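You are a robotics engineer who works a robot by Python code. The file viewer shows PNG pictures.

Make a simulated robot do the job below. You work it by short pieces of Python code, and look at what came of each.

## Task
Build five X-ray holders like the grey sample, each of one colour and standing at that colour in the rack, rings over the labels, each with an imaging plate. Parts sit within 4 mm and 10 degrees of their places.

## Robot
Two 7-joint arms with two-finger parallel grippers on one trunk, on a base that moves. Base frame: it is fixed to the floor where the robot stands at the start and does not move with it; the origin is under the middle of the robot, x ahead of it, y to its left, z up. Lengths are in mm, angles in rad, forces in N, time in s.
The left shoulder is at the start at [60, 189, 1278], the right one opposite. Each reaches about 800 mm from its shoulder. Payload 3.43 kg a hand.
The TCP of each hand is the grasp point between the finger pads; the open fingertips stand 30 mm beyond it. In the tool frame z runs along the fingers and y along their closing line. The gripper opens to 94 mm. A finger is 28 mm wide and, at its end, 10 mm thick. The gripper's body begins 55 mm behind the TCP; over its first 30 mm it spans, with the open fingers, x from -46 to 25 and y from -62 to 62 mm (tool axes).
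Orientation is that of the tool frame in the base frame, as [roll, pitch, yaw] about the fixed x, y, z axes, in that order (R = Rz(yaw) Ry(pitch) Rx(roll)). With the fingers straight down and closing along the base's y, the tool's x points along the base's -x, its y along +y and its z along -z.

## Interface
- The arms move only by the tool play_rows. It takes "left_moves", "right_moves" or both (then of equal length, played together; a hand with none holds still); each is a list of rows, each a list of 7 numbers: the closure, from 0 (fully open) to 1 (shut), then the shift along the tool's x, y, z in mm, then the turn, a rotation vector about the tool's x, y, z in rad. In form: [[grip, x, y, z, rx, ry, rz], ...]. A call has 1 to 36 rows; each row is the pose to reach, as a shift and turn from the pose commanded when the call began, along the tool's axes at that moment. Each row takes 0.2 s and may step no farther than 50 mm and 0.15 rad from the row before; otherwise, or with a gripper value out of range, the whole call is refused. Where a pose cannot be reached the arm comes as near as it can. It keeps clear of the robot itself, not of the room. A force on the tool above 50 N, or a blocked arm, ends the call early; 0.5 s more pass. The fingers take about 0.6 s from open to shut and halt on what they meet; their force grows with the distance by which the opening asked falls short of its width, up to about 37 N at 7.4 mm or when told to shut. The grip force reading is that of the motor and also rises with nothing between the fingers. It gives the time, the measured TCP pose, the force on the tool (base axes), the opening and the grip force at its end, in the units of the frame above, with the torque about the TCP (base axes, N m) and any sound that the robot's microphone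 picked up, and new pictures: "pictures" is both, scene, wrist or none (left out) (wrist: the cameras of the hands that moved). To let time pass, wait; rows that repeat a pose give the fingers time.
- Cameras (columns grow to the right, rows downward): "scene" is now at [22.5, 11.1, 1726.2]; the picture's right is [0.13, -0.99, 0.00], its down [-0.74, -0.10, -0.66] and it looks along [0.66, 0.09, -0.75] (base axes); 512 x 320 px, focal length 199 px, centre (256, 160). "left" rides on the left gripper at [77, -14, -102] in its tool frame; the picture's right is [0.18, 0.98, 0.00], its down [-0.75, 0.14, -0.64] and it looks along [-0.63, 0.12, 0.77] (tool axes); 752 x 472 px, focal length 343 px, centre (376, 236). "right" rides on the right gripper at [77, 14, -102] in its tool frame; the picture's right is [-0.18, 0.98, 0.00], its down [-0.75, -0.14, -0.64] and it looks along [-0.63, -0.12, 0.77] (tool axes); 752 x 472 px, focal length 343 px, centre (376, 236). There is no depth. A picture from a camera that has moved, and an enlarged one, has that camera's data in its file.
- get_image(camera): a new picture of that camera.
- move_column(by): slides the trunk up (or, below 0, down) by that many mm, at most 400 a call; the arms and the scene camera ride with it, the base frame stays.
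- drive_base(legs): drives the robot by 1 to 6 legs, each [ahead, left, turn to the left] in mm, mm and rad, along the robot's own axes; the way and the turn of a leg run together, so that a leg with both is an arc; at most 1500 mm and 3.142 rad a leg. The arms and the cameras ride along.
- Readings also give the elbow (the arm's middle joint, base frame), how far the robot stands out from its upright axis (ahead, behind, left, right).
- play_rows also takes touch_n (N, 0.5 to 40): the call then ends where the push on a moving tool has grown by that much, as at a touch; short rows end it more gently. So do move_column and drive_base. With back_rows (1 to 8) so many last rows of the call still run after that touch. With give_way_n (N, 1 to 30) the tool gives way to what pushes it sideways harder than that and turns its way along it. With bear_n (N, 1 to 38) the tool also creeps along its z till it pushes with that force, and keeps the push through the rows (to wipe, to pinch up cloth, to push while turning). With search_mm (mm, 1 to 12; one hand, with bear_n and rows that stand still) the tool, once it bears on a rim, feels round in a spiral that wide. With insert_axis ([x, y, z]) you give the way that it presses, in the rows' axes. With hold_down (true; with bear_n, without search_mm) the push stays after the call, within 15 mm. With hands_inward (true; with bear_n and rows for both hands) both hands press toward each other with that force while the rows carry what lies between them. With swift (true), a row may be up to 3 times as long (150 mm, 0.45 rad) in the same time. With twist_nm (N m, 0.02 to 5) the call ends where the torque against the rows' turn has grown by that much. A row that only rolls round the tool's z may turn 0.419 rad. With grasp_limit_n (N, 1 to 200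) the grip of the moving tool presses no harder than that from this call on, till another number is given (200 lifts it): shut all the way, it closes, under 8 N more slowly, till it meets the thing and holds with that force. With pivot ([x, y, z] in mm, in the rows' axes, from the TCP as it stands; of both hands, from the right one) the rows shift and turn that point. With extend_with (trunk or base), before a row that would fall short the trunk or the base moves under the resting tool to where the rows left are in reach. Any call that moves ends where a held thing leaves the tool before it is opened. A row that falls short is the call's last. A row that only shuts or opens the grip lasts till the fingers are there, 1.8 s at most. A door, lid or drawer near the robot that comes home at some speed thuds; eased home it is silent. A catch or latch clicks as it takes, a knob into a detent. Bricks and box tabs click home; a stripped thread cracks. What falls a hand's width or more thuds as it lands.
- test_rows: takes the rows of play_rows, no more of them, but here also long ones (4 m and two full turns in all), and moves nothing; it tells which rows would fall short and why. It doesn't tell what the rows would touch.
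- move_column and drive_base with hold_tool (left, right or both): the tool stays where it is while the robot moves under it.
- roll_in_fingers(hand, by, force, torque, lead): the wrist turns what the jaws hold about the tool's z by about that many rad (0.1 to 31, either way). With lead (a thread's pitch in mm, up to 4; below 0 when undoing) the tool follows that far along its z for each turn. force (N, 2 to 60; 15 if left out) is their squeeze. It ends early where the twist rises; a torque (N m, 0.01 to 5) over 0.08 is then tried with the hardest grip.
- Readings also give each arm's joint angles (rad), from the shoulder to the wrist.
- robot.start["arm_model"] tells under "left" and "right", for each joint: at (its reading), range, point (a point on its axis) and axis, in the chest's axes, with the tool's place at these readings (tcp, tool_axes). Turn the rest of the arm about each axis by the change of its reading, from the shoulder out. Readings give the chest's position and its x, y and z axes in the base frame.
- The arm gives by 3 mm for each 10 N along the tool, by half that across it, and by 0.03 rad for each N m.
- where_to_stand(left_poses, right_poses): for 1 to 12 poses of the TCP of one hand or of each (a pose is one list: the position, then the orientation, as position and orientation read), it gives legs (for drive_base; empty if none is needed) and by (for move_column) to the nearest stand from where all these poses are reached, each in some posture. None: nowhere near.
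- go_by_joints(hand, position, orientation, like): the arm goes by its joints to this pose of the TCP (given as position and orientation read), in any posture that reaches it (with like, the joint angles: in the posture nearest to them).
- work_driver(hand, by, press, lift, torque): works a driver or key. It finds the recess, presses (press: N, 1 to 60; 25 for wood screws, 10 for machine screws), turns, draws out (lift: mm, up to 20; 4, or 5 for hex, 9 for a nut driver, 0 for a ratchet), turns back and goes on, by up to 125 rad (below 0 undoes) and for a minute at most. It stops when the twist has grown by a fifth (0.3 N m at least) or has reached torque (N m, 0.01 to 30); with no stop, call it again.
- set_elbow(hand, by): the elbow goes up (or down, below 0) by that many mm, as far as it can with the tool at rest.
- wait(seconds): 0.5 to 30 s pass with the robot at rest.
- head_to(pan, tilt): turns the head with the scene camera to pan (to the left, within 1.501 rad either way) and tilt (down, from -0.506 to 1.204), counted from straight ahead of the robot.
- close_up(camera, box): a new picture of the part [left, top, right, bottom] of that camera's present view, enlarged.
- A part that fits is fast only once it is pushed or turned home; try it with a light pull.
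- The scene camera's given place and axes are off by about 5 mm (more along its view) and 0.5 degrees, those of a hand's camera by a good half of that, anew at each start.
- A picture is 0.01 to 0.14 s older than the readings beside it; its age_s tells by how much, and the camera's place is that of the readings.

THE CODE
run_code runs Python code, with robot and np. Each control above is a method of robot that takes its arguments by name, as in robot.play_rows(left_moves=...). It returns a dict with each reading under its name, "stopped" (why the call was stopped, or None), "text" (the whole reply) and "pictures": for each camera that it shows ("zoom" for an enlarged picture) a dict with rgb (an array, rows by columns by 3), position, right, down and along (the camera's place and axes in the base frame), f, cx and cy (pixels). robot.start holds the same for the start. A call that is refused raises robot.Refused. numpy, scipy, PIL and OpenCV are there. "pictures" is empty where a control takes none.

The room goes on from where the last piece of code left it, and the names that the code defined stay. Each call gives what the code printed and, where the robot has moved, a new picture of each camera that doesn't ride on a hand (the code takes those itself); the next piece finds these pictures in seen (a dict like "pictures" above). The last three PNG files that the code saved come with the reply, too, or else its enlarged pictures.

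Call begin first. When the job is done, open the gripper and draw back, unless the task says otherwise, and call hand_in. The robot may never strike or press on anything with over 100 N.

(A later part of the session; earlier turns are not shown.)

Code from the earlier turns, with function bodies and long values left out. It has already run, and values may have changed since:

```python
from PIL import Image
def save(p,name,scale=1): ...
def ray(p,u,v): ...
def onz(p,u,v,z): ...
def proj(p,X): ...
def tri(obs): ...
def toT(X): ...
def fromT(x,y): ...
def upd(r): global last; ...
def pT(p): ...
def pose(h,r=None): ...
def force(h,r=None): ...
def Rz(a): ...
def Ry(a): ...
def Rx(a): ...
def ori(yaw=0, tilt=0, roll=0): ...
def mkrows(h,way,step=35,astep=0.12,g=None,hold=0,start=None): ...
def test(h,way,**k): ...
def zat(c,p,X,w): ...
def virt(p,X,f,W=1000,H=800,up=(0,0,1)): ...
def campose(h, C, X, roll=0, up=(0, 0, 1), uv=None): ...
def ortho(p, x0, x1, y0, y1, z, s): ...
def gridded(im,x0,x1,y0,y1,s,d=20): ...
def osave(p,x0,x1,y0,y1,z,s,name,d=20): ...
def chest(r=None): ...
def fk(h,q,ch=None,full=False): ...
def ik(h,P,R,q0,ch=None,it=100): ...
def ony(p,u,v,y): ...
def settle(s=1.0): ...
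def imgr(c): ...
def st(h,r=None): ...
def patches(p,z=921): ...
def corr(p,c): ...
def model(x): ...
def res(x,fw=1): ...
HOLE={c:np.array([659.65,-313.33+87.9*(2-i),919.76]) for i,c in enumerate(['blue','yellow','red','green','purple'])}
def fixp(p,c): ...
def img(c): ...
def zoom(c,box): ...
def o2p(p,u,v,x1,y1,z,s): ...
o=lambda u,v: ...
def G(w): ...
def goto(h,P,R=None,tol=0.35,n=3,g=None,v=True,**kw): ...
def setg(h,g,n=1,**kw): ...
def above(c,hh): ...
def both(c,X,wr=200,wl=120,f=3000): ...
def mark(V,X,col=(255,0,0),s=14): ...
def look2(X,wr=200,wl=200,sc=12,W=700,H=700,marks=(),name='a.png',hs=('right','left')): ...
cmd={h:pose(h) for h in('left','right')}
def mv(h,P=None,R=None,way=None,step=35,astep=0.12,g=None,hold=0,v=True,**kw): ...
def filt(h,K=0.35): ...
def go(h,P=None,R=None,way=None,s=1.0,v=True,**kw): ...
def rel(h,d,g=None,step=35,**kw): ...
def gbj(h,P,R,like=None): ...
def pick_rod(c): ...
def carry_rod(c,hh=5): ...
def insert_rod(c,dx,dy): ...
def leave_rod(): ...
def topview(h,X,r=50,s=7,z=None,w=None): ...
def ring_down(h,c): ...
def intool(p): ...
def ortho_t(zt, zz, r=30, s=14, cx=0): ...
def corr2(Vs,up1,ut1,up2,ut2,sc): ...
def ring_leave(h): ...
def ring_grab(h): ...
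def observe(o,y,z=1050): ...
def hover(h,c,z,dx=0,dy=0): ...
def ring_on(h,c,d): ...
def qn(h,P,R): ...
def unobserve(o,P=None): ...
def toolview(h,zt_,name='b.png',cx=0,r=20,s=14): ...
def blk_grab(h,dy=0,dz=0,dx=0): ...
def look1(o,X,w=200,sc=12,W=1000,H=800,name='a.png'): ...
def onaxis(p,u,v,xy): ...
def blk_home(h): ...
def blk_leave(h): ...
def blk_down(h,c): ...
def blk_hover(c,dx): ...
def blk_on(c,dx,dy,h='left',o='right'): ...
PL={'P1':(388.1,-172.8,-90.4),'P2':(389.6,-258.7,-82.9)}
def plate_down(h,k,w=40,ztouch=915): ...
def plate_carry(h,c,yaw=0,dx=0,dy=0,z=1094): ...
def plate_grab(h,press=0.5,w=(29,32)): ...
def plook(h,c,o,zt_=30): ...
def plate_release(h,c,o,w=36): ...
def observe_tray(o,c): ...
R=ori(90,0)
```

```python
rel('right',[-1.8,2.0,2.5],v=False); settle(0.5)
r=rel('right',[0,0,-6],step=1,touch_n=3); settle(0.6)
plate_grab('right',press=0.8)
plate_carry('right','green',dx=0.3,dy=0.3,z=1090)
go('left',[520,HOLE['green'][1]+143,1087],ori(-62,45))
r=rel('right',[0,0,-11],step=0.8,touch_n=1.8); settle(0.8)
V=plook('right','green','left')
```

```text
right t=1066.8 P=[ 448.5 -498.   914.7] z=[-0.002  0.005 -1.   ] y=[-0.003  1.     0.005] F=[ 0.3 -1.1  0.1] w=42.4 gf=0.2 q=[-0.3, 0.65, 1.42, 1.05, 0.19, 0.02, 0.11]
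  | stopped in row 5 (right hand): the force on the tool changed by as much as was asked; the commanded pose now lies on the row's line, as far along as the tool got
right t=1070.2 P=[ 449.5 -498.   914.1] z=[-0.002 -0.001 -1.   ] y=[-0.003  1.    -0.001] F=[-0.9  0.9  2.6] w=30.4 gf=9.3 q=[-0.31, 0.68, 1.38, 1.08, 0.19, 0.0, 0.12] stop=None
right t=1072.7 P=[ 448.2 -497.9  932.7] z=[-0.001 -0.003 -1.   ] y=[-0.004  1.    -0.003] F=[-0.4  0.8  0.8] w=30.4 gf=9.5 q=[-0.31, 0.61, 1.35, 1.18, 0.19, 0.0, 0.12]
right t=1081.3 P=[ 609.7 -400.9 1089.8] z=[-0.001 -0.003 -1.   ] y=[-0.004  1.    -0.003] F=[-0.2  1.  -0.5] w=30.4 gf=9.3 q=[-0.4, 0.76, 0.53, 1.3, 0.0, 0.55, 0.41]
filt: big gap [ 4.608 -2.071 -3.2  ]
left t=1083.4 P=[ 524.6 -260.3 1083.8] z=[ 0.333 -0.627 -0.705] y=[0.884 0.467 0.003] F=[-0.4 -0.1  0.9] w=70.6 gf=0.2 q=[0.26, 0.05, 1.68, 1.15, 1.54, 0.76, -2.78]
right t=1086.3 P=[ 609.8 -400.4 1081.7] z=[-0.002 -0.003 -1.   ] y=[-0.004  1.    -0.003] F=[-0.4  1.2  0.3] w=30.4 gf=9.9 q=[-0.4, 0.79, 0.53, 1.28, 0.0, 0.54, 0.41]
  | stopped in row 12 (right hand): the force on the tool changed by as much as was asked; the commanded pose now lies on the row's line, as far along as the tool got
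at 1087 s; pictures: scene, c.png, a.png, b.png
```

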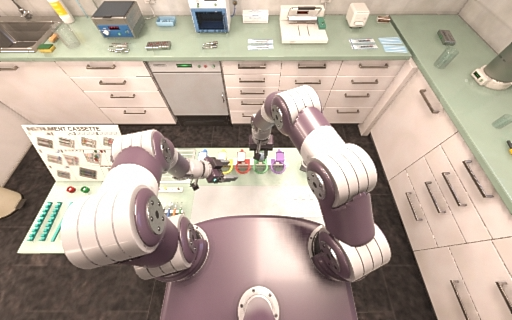

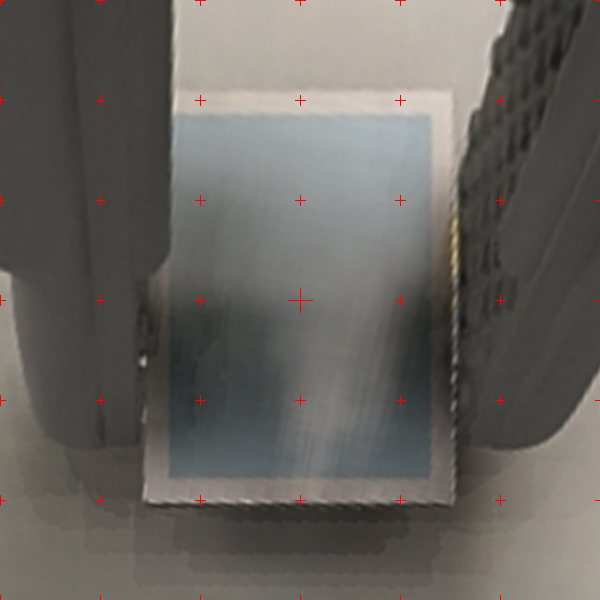

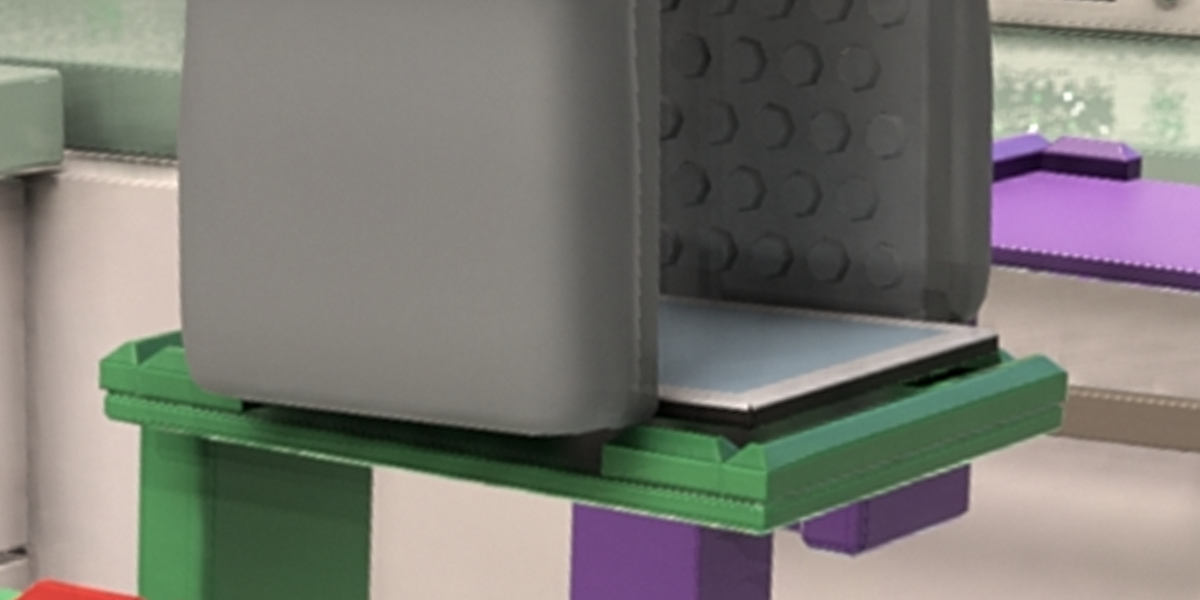

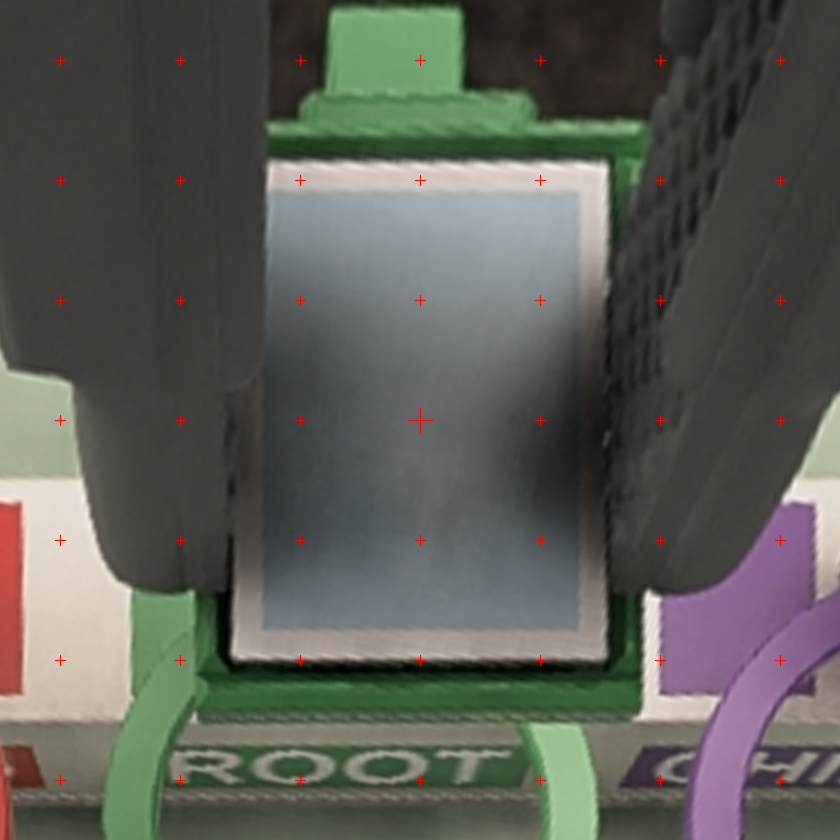

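```python
V=plate_release('right','green','left')
go('right',way=[([610,-401,1112],ori(0,0)),([520,-480,1112],ori(0,0)),([490,-680,1050],ori(0,0))])
x,y,a=PL['C']; R=ori(a,0)
go('right',[x,y,985],R,g=G(62),v=False)
go('right',[x,y,937],R,step=15)
r=mv('right',[x,y,919],R,step=1.5,touch_n=3); settle(0.8); print(st('right'))
zt=toolview('right',29.3,r=35,s=10,name='c.png')
```

```text
right t=1088.1 P=[ 609.7 -400.4 1081.4] z=[-0.007 -0.005 -1.   ] y=[-0.004  1.    -0.005] F=[-1.3 -0.   0.3] w=36.4 gf=0.1 q=[-0.4, 0.79, 0.53, 1.28, -0.0, 0.55, 0.41] stop=None
right t=1095.2 P=[ 488.2 -678.4 1048.8] z=[ 0.002  0.004 -1.   ] y=[0.    1.    0.004] F=[ 0.  -0.1  1.4] w=36.4 gf=0.0 q=[0.34, 0.51, 0.86, 1.67, 0.05, 0.1, -0.38]
right t=1099.7 P=[ 476.  -725.1  936.9] z=[ 0.003  0.004 -1.   ] y=[0.033 0.999 0.005] F=[-0.4 -0.5  0. ] w=62.5 gf=0.2 q=[0.5, 0.86, 0.98, 1.26, 0.15, 0.04, -0.61]
right t=1102.6 P=[ 472.9 -727.   921.5] z=[ 0.002  0.005 -1.   ] y=[0.033 0.999 0.005] F=[-0.1 -0.5  0.2] w=62.5 gf=0.0 q=[0.51, 0.91, 0.99, 1.2, 0.16, 0.04, -0.63]
  | stopped in row 12 (right hand): the force on the tool changed by as much as was asked; the commanded pose now lies on the row's line, as far along as the tool got
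right t=1103.4 P=[ 474.  -727.1  923.1] z=[ 0.003  0.004 -1.   ] y=[0.033 0.999 0.005] F=[ 0.4  0.2 -0.5] w=62.5 gf=0.1 q=[0.51, 0.91, 0.99, 1.21, 0.16, 0.03, -0.63] stop=None
at 1103 s; pictures: scene, a.png, b.png, c.png
```

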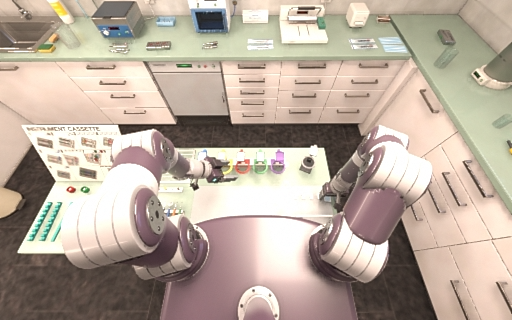

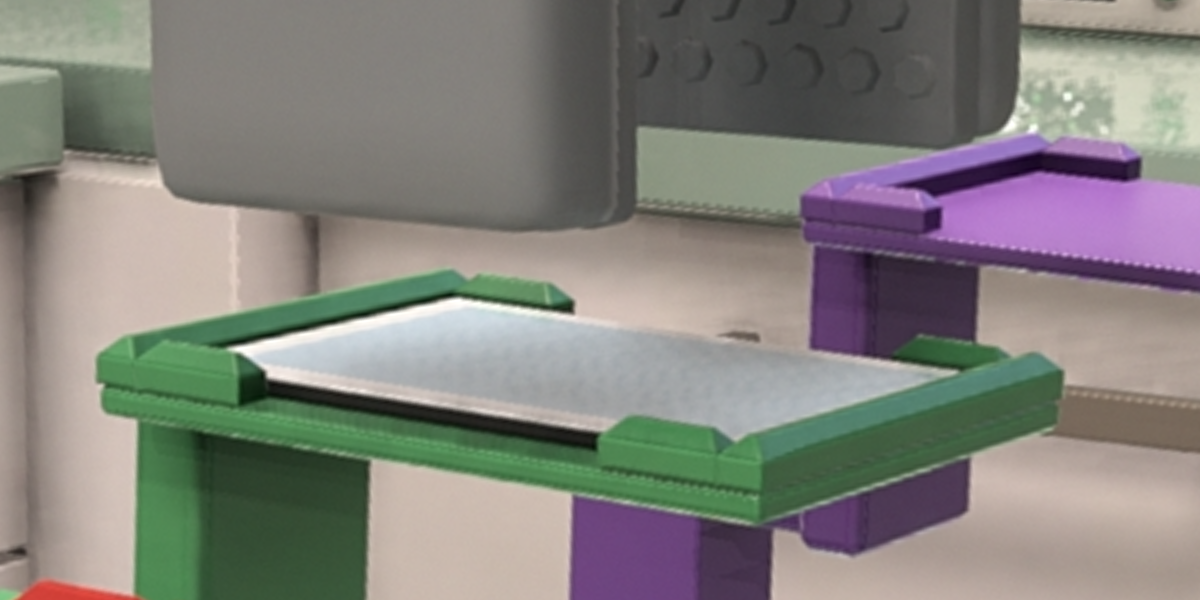

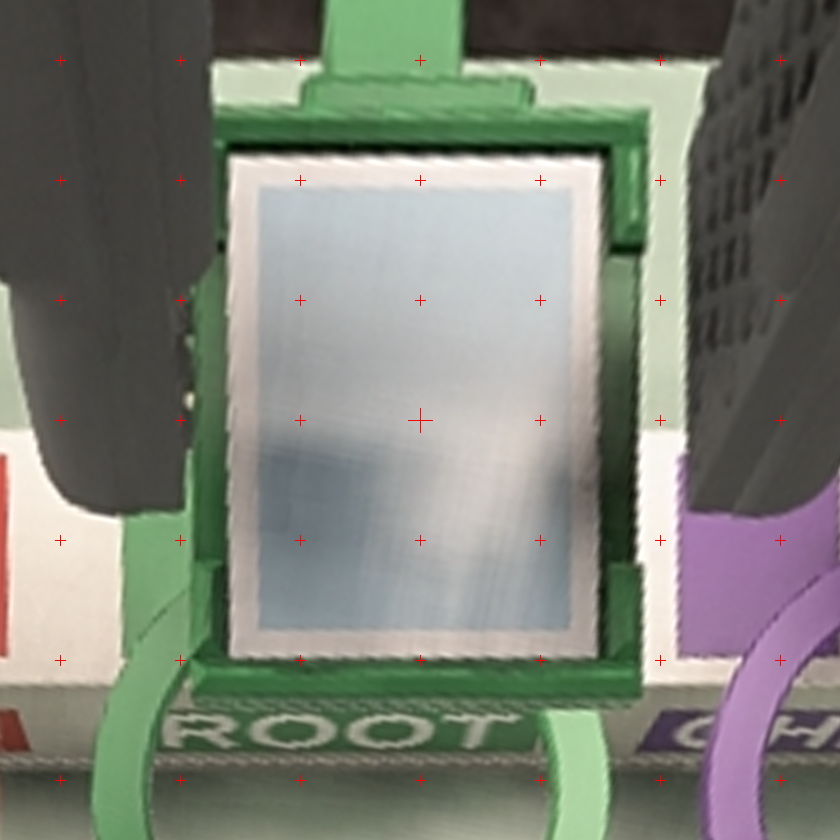

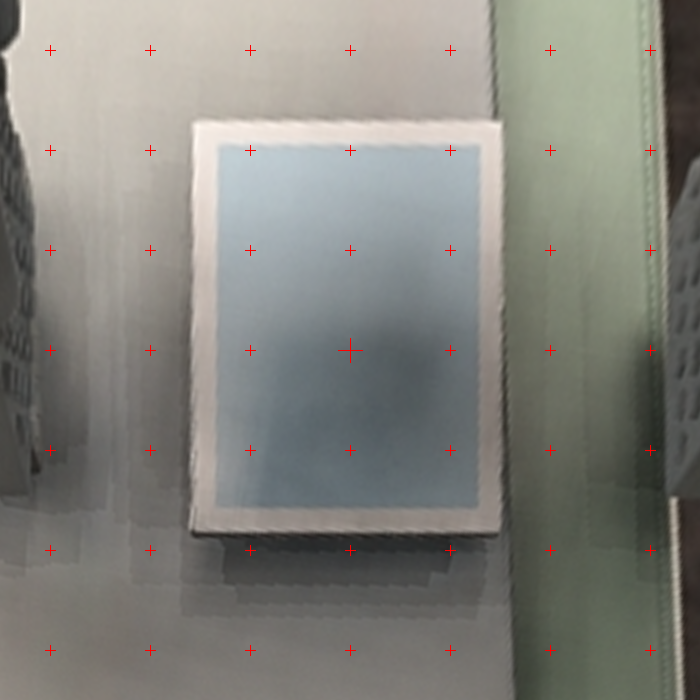

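```python
rel('right',[1.8,0,2],v=False); settle(0.5)
r=rel('right',[0,0,-5],step=1,touch_n=3); settle(0.6)
plate_grab('right',press=0.8)
plate_carry('right','purple',dx=-0.3,dy=0.2,z=1090)
go('left',[520,HOLE['purple'][1]+143,1087],ori(-62,45))
r=rel('right',[0,0,-11],step=0.8,touch_n=1.8); settle(0.8)
V=plook('right','purple','left')
```

```text
right t=1105.7 P=[ 476.2 -727.   921.8] z=[-0.002  0.007 -1.   ] y=[0.033 0.999 0.007] F=[ 0.8  0.3 -0.3] w=62.5 gf=0.1 q=[0.51, 0.93, 0.95, 1.23, 0.14, 0.03, -0.61]
  | stopped in row 4 (right hand): the force on the tool changed by as much as was asked; the commanded pose now lies on the row's line, as far along as the tool got
right t=1110.6 P=[ 476.7 -726.1  920.7] z=[-0.006  0.004 -1.   ] y=[0.033 0.999 0.004] F=[ 0.1 -0.5  0.6] w=30.2 gf=9.9 q=[0.5, 0.97, 0.88, 1.29, 0.11, 0.01, -0.58] stop=None
right t=1113.1 P=[ 476.5 -725.9  941.9] z=[-0.006  0.004 -1.   ] y=[0.033 0.999 0.004] F=[ 0.3 -0.1  0. ] w=30.2 gf=9.3 q=[0.5, 0.9, 0.87, 1.37, 0.1, 0.01, -0.56]
right t=1122.9 P=[ 609.  -489.7 1090.5] z=[-0.001 -0.001 -1.   ] y=[ 0.002  1.    -0.001] F=[-0.2 -0.5  0.8] w=30.2 gf=10.2 q=[-0.21, 0.68, 0.57, 1.42, 0.0, 0.46, 0.22]
left t=1124.9 P=[ 519.3 -346.1 1087.5] z=[ 0.332 -0.625 -0.707] y=[0.884 0.468 0.001] F=[0.5 0.1 0.3] w=70.6 gf=0.0 q=[-0.08, 0.01, 1.68, 1.23, 1.91, 0.69, -2.84]
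right t=1127.8 P=[ 610.2 -487.7 1082.4] z=[-0.001 -0.001 -1.   ] y=[ 0.002  1.    -0.001] F=[-0.6 -0.6  0.8] w=30.2 gf=9.9 q=[-0.21, 0.71, 0.58, 1.4, 0.0, 0.45, 0.22]
  | stopped in row 12 (right hand): the force on the tool changed by as much as was asked; the commanded pose now lies on the row's line, as far along as the tool got
at 1129 s; pictures: scene, c.png, a.png, b.png
```

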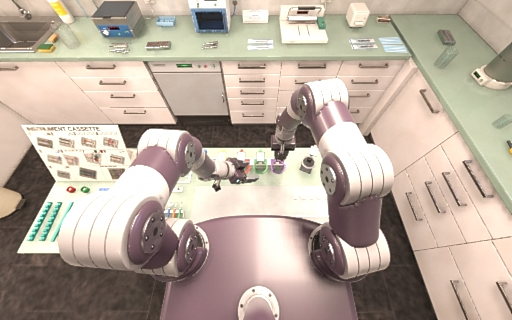

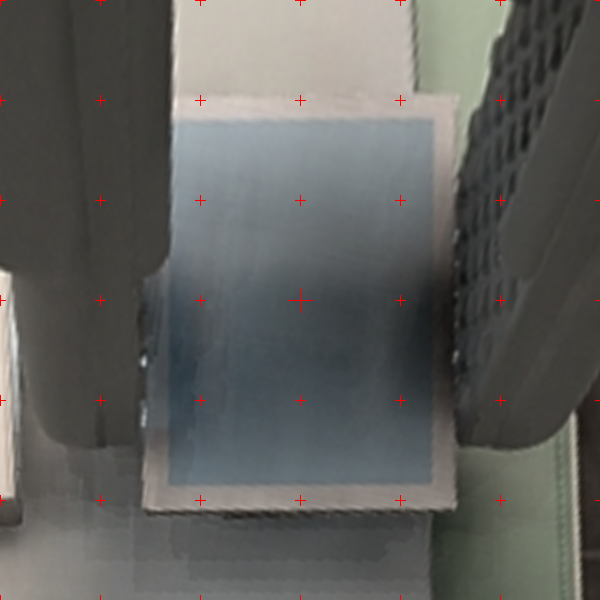

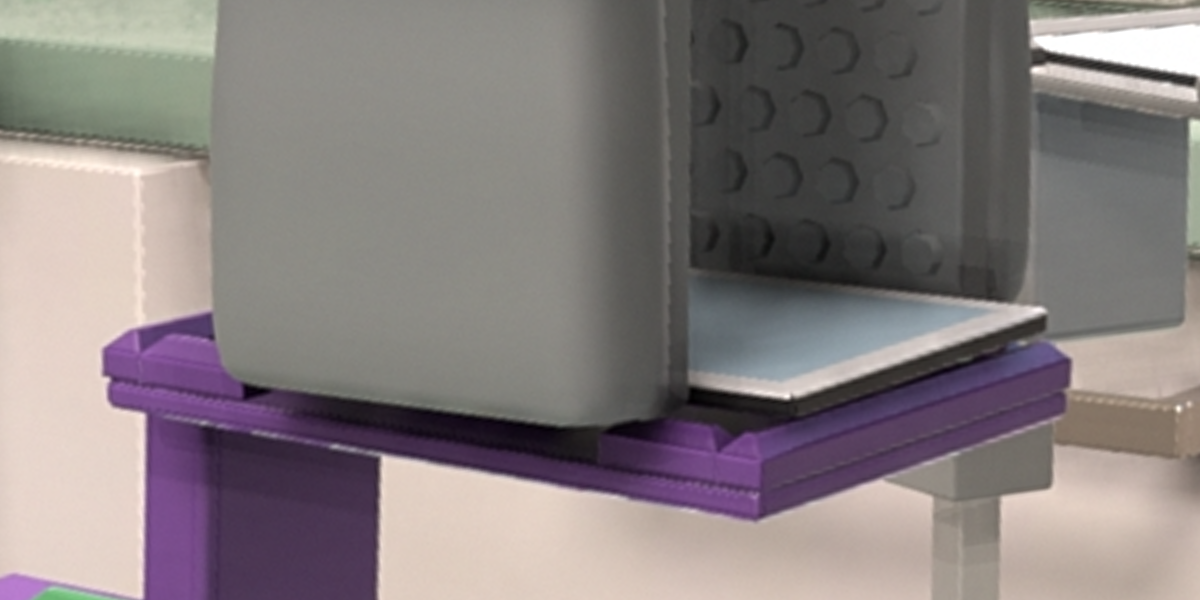

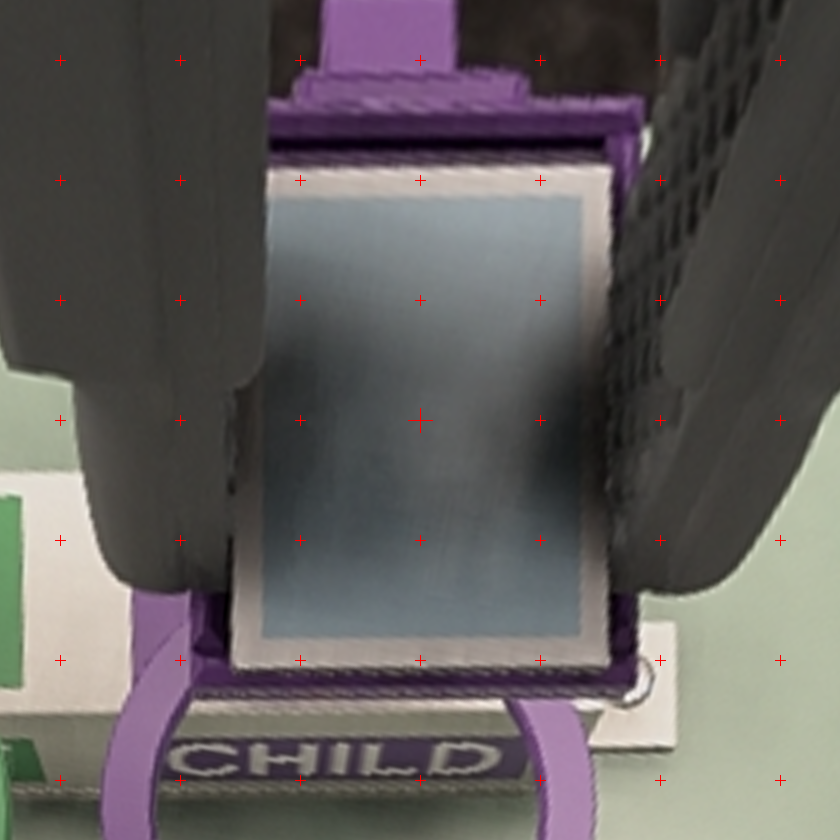

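```python
rel('right',[0,0,2.5],v=False); rel('right',[2.8,0.3,0],v=False); settle(0.5)
r=rel('right',[0,0,-6],step=0.7,touch_n=1.8); settle(0.8)
V=plook('right','purple','left')
```

```text
right t=1131.6 P=[ 611.  -488.2 1081.3] z=[-0.001 -0.001 -1.   ] y=[ 0.002  1.    -0.001] F=[ 0.4 -0.   2.1] w=30.2 gf=10.0 q=[-0.21, 0.72, 0.57, 1.4, 0.0, 0.46, 0.22]
  | stopped in row 5 (right hand): the force on the tool changed by as much as was asked; the commanded pose now lies on the row's line, as far along as the tool got
at 1132 s; pictures: scene, a.png, b.png
```

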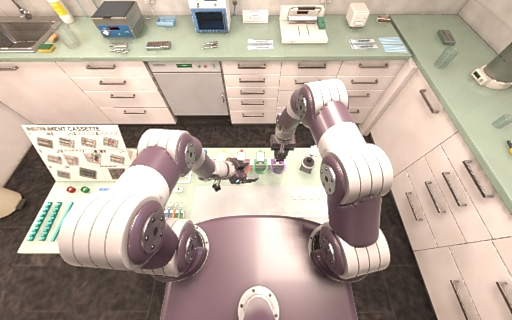

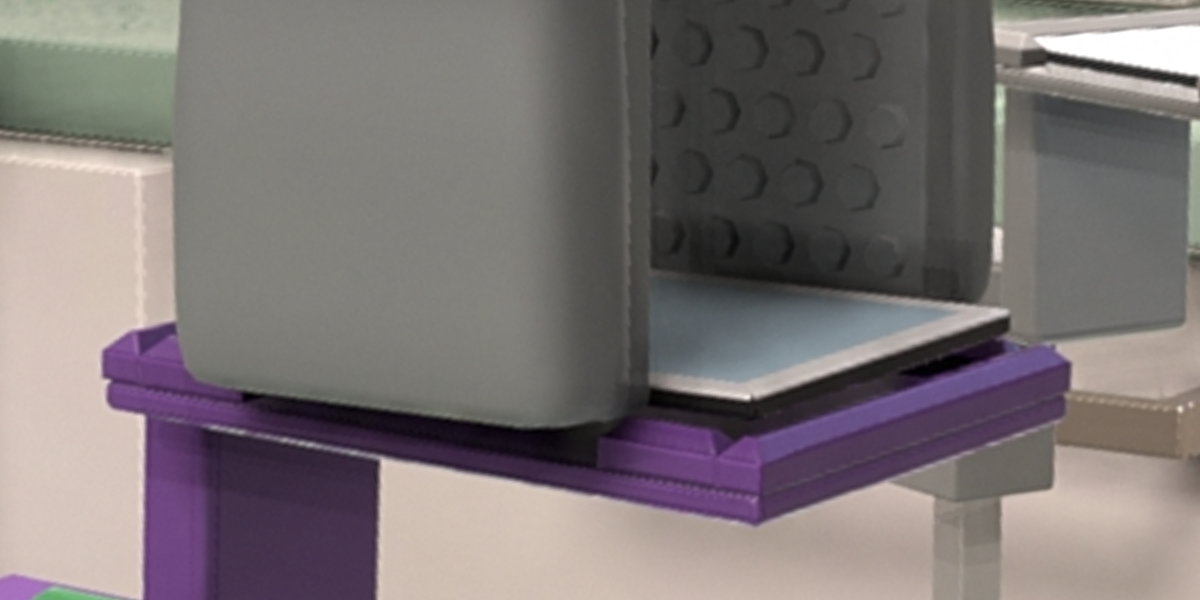

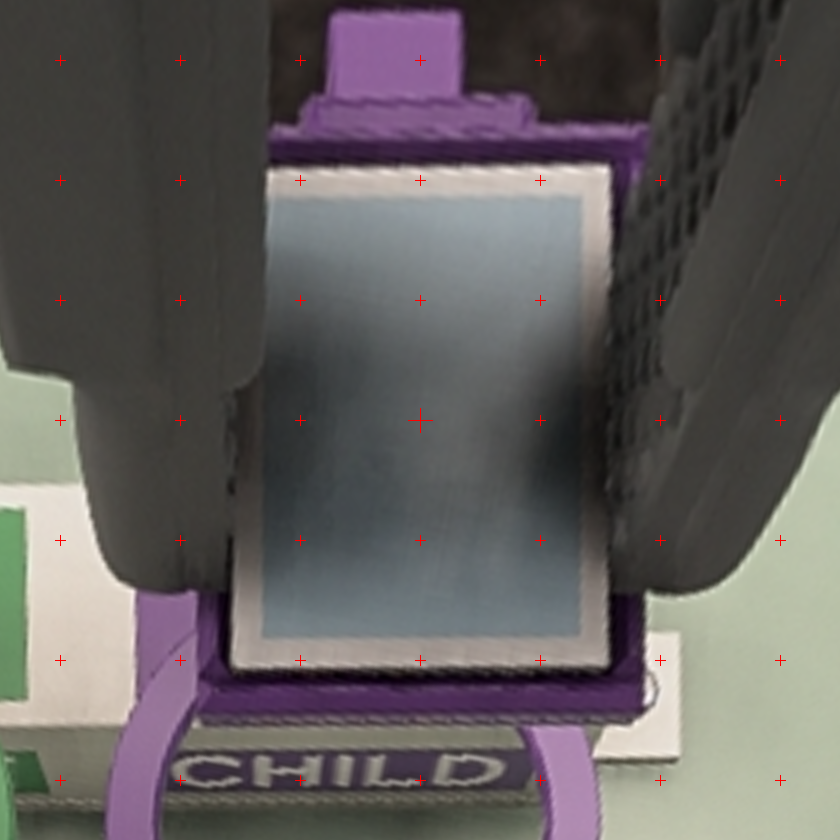

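```python
rel('right',[0.5,0,0.3],v=False); settle(0.5)
V=plate_release('right','purple','left')
```

```text
right t=1134.2 P=[ 610.9 -488.  1080.9] z=[-0.003 -0.001 -1.   ] y=[ 0.002  1.    -0.001] F=[-0.7  0.9  0.6] w=36.6 gf=0.2 q=[-0.21, 0.72, 0.57, 1.39, 0.0, 0.46, 0.22] stop=None
at 1137 s; pictures: scene, a.png, b.png
```

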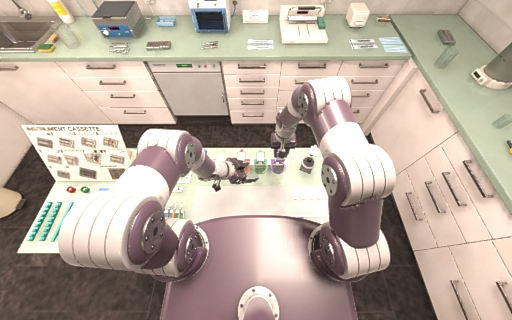

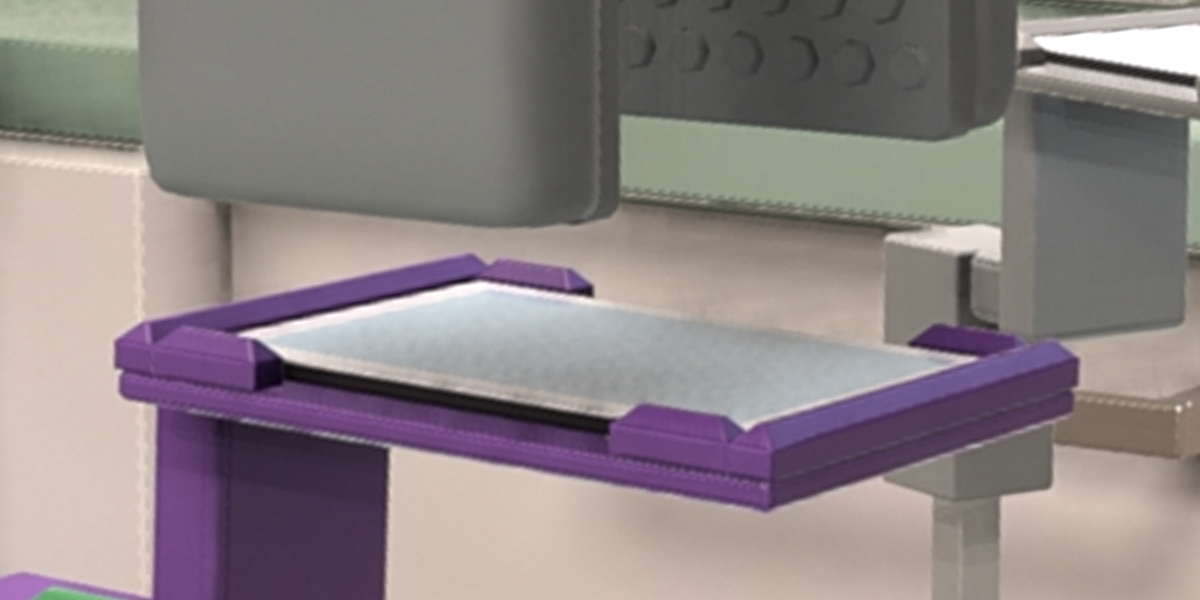

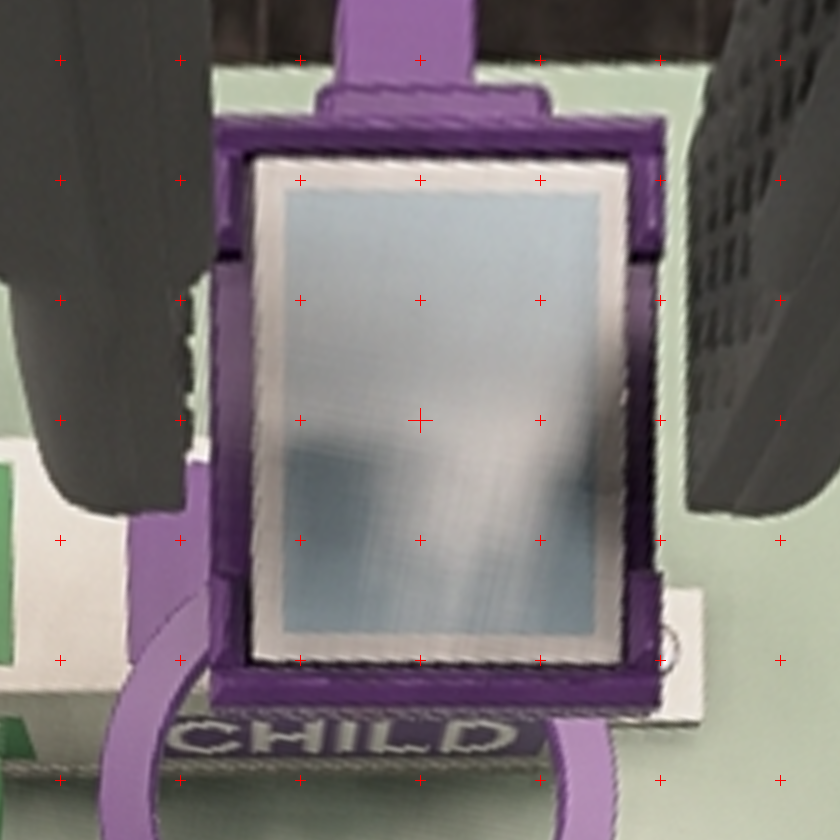

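```python
go('right',way=[([610,-489,1120],ori(0,0)),([500,-580,1120],ori(0,0))],g=0,grasp_limit_n=200)
mv('left',[470,-250,1105],ori(-40,15),v=False)
P=np.array([460,-100,1130.]); mv('left',[470,-130,1120],ori(-40,15),v=False); gbj('left',P,ori(0,0),qn('left',P,ori(0,0))); setg('left',0.0,n=3)
go('right',way=[([470,-578,1090],ori(0,0)),([490,-578,1075],ori(0,45))])
FV={};ims=[]
for c in ('purple','green','red','yellow','blue'):
    y=HOLE[c][1]
    if c in('yellow','blue'): break
    go('right',[490,y-14,1075],ori(0,45),v=False)
    X=np.array([630,y,985.]); A=img('right'); z=zat('right',A,X,440); FV[c]=virt(z,X,5*np.linalg.norm(z['position']-X),480,900)
go('right',[490,-560,1075],ori(0,45),v=False)
go('left',way=[([470,-200,1090],ori(0,0)),([490,-200,1075],ori(0,45))])
for c in('yellow','blue'):
    y=HOLE[c][1]; go('left',[490,y+14,1075],ori(0,45),v=False)
    X=np.array([630,y,985.]); A=img('left'); z=zat('left',A,X,440); FV[c]=virt(z,X,5*np.linalg.norm(z['position']-X),480,900)
Image.fromarray(np.hstack([FV[c]['rgb'] for c in('blue','yellow','red')])).save('a.png')
Image.fromarray(np.hstack([FV[c]['rgb'] for c in('green','purple')])).save('b.png')
```

```text
right t=1139.5 P=[ 500.5 -578.8 1118.2] z=[ 0.002  0.002 -1.   ] y=[0.002 1.    0.002] F=[-0.1 -0.4 -0.2] w=94.1 gf=0.0 q=[0.01, 0.31, 0.75, 1.86, 0.0, 0.21, -0.0]
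left t=1145.5 P=[ 460.1  -99.9 1129.8] z=[-0.005 -0.003 -1.   ] y=[ 0.006  1.    -0.003] F=[ 0.3 -0.1 -0.3] w=70.6 gf=0.1 q=[0.37, 0.64, 0.12, 2.33, 0.01, 0.06, -0.39] stop=None [0.367, 0.635, 0.119, 2.334, 0.01, 0.058, -0.389]
left t=1146.5 P=[ 460.5  -99.9 1130.1] z=[-0.005 -0.002 -1.   ] y=[ 0.002  1.    -0.002] F=[-0.1  0.  -0.2] w=94.1 gf=0.0 q=[0.37, 0.63, 0.12, 2.33, 0.01, 0.06, -0.39] stop=None
right t=1149.6 P=[ 489.1 -578.3 1076.4] z=[ 0.705 -0.002 -0.709] y=[-0.002  1.    -0.004] F=[ 0.4  0.2 -0.4] w=94.1 gf=0.1 q=[-0.0, 0.34, 1.31, 1.86, 0.0, -1.16, -0.0]
left t=1163.1 P=[ 489.4 -201.2 1074.4] z=[ 0.705 -0.002 -0.709] y=[ 0.003  1.    -0.   ] F=[ 0.1  0.6 -0.3] w=94.1 gf=0.0 q=[-0.0, 0.81, 0.72, 2.24, -0.0, -1.41, -0.0]
at 1167 s; pictures: scene, a.png, b.png
```

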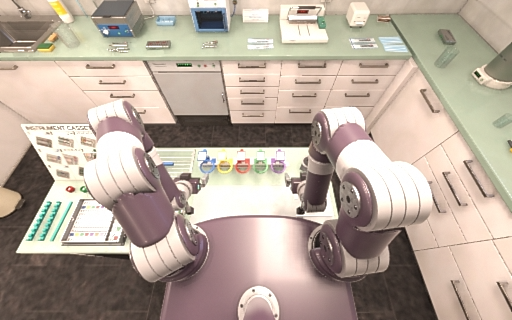

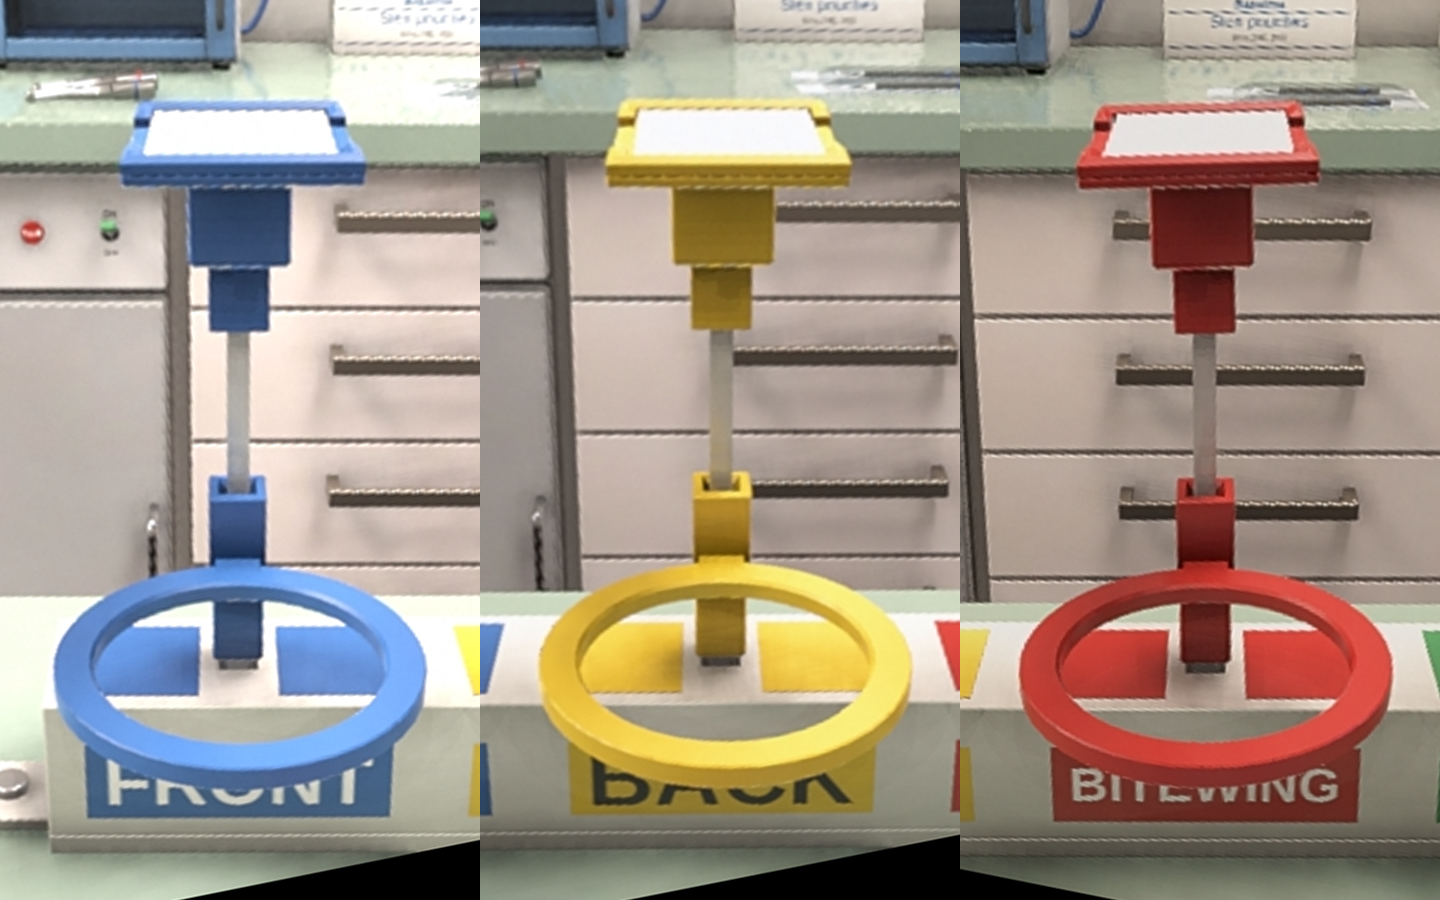

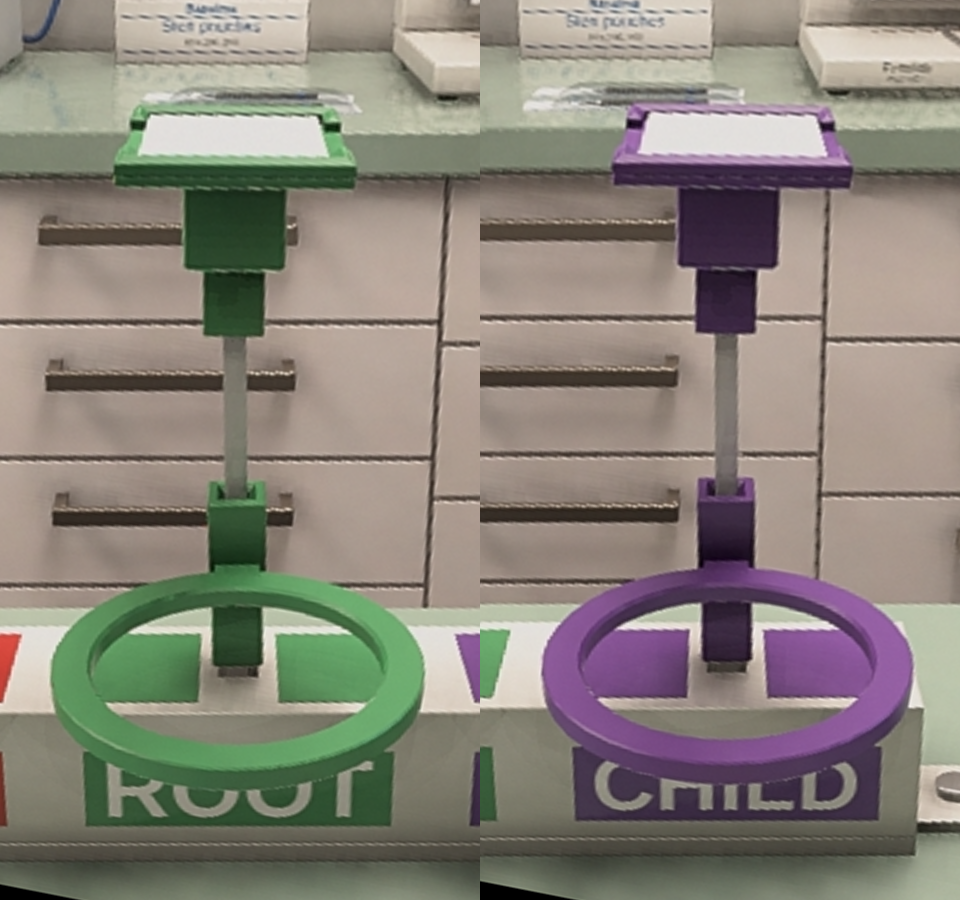

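```python
go('left',way=[([480,-200,1090],ori(0,45)),([450,-200,1110],ori(0,0))])
go('right',[500,-600,1075],ori(-20,45))
X=np.array([660,-652,990.]); A=img('right'); z=zat('right',A,X,440); VS=virt(z,X,5*np.linalg.norm(z['position']-X),480,900)
for m in([680.9,-661.4,1004.1],[680.9,-661.4,966.5],[639,-642.1,950.75]): mark(VS,m)
Image.fromarray(np.hstack([FV['purple']['rgb'],VS['rgb']])).save('a.png')
go('right',way=[([490,-578,1085],ori(0,45)),([450,-578,1110],ori(0,0))])
settle(3)
r=robot.close_up(camera='scene',box=[150,120,350,245]); save(r['pictures']['zoom'],'b.png',2.5)
print(st('left'));print(st('right'))
```

```text
left t=1168.0 P=[ 482.9 -184.1 1088.9] z=[ 0.705  0.002 -0.709] y=[-0.005  1.    -0.001] F=[-0.3  0.8 -0.9] w=94.1 gf=0.2 q=[0.11, 0.75, 0.74, 2.28, -0.08, -1.42, -0.07]
  | left hand out of reach, approached as far as the arm can: row 3 (row 3: the arm would meet the robot's body; short by 18.0 mm and 0.0 rad)
Traceback (most recent call last):
  File "code122", line 2, in <module>
    go('left',way=[([480,-200,1090],ori(0,45)),([450,-200,1110],ori(0,0))])
    ~~^^^^^^^^^^^^^^^^^^^^^^^^^^^^^^^^^^^^^^^^^^^^^^^^^^^^^^^^^^^^^^^^^^^^^
  File "code43", line 28, in go
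    if r['stopped'] or r['short']: raise Exception('move failed')
                                   ^^^^^^^^^^^^^^^^^^^^^^^^^^^^^^
Exception: move failed
at 1168 s; pictures: scene
```

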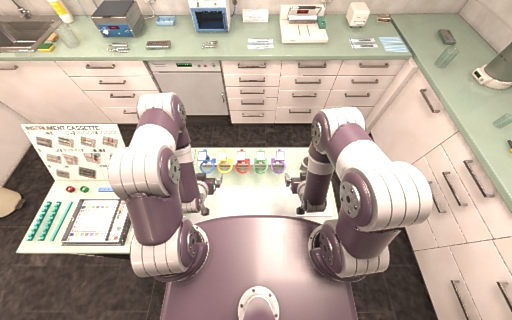

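```python
go('left',way=[([490,-190,1080],ori(0,45)),([490,-195,1085],ori(0,0)),([460,-195,1110],ori(0,0))])
go('right',[500,-600,1070],ori(-20,45))
X=np.array([660,-652,990.]); A=img('right'); z=zat('right',A,X,440); VS=virt(z,X,5*np.linalg.norm(z['position']-X),480,900)
for m in([680.9,-661.4,1004.1],[680.9,-661.4,966.5],[639,-642.1,950.75]): mark(VS,m)
Image.fromarray(np.hstack([FV['purple']['rgb'],VS['rgb']])).save('a.png')
go('right',way=[([495,-578,1075],ori(0,45)),([490,-578,1085],ori(0,0)),([460,-578,1110],ori(0,0))])
settle(3)
r=robot.close_up(camera='scene',box=[150,120,350,245]); save(r['pictures']['zoom'],'b.png',2.5)
print(st('left'));print(st('right'))
```

```text
left t=1172.0 P=[ 459.4 -191.7 1107.2] z=[ 0.009 -0.004 -1.   ] y=[ 0.005  1.    -0.004] F=[ 0.3 -0.1 -0.4] w=94.1 gf=0.0 q=[0.03, 0.58, 0.3, 2.3, -0.05, -0.05, 0.01]
right t=1174.3 P=[ 500.1 -599.3 1069. ] z=[ 0.665 -0.242 -0.707] y=[ 0.342  0.94  -0.   ] F=[-0.1 -0.5 -0.3] w=94.1 gf=0.1 q=[-0.17, 0.38, 1.25, 1.83, 0.41, -1.08, 0.18]
right t=1178.1 P=[ 459.9 -577.2 1110.1] z=[ 0.005  0.001 -1.   ] y=[-0.003  1.     0.001] F=[ 0.2 -0.8  0.5] w=94.1 gf=0.0 q=[-0.0, 0.23, 0.82, 1.98, -0.01, 0.1, 0.01]
left t=1181.1 P=[ 459.4 -191.8 1107.2] z=[ 0.009 -0.004 -1.   ] y=[ 0.005  1.    -0.004] F=[-0.3 -0.1  0. ] w=94.1 gf=0.0 q=[0.03, 0.58, 0.28, 2.31, -0.04, -0.05, 0.0] stop=None
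right t=1181.1 P=[ 459.8 -577.1 1110.1] z=[ 0.005  0.001 -1.   ] y=[-0.003  1.     0.001] F=[-0.6  0.   0.7] w=94.1 gf=0.1 q=[-0.0, 0.23, 0.82, 1.98, -0.01, 0.1, 0.01] stop=None
at 1181 s; pictures: scene, a.png, b.png
```

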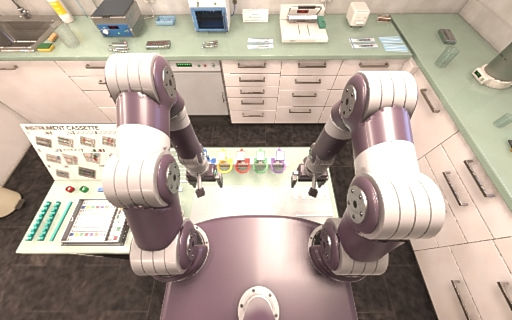

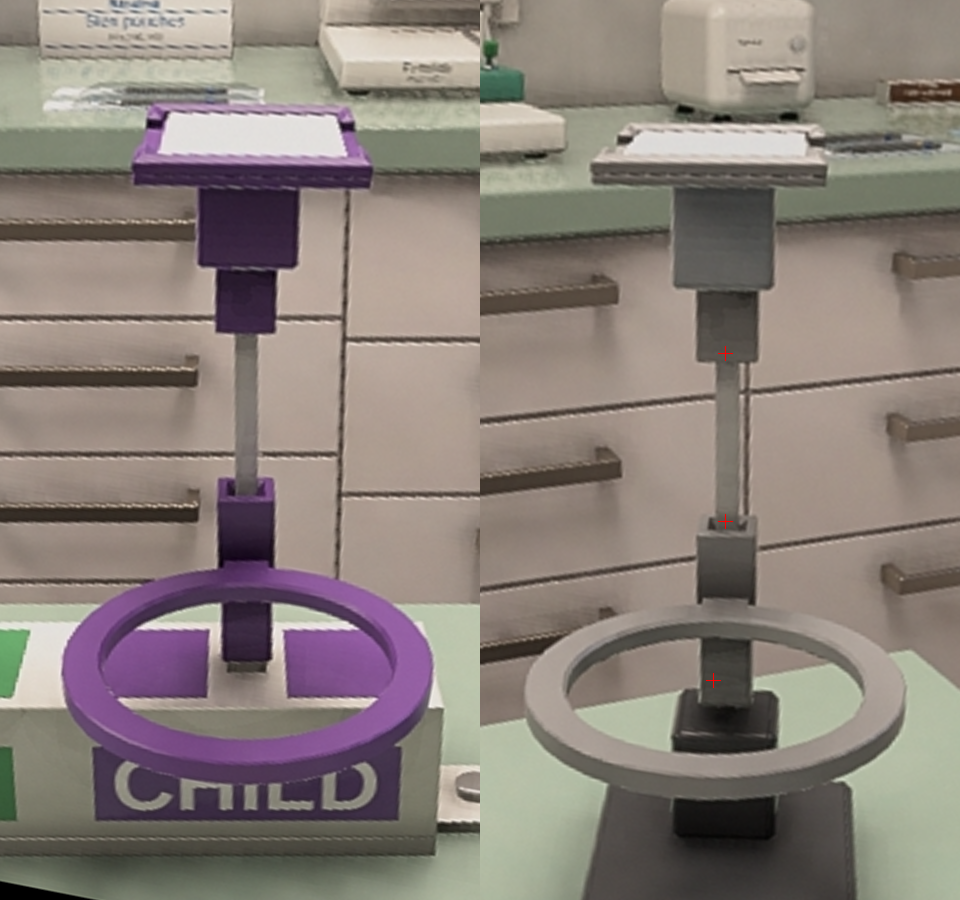

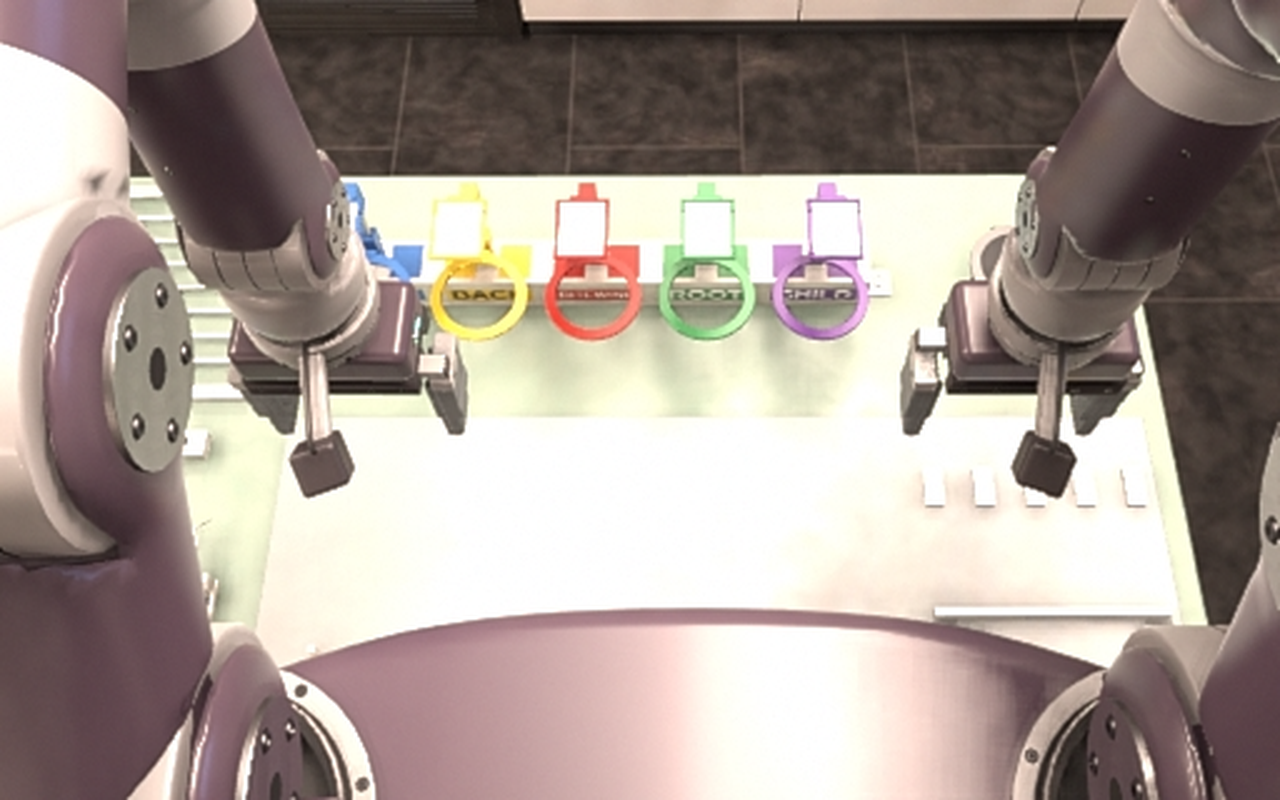

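```python
f=np.array([680.9,-661.4])+6.3*np.array([-0.91,0.415])
print('sample gap',onaxis(VS,247,361,f)-onaxis(VS,247,533,f))
for c,(u,a,b) in dict(blue=(238,331,491),yellow=(241,329,488),red=(245,333,495),green=(235,335,497),purple=(246,333,495)).items():
    f=HOLE[c][:2]-[6.3,0]; print(c,round(onaxis(FV[c],u,a,f)-onaxis(FV[c],u,b,f),1))
r=upd(robot.drive_base(legs=[[-120,0,0]])); print(r['stopped']); settle(2)
r=robot.close_up(camera='scene',box=[170,115,340,221]); save(r['pictures']['zoom'],'b.png',2.5)
```

```text
sample gap 38.08449004199463
blue 36.8
yellow 36.6
red 37.0
green 37.0
purple 37.0
None
at 1185 s; pictures: scene, b.png
```

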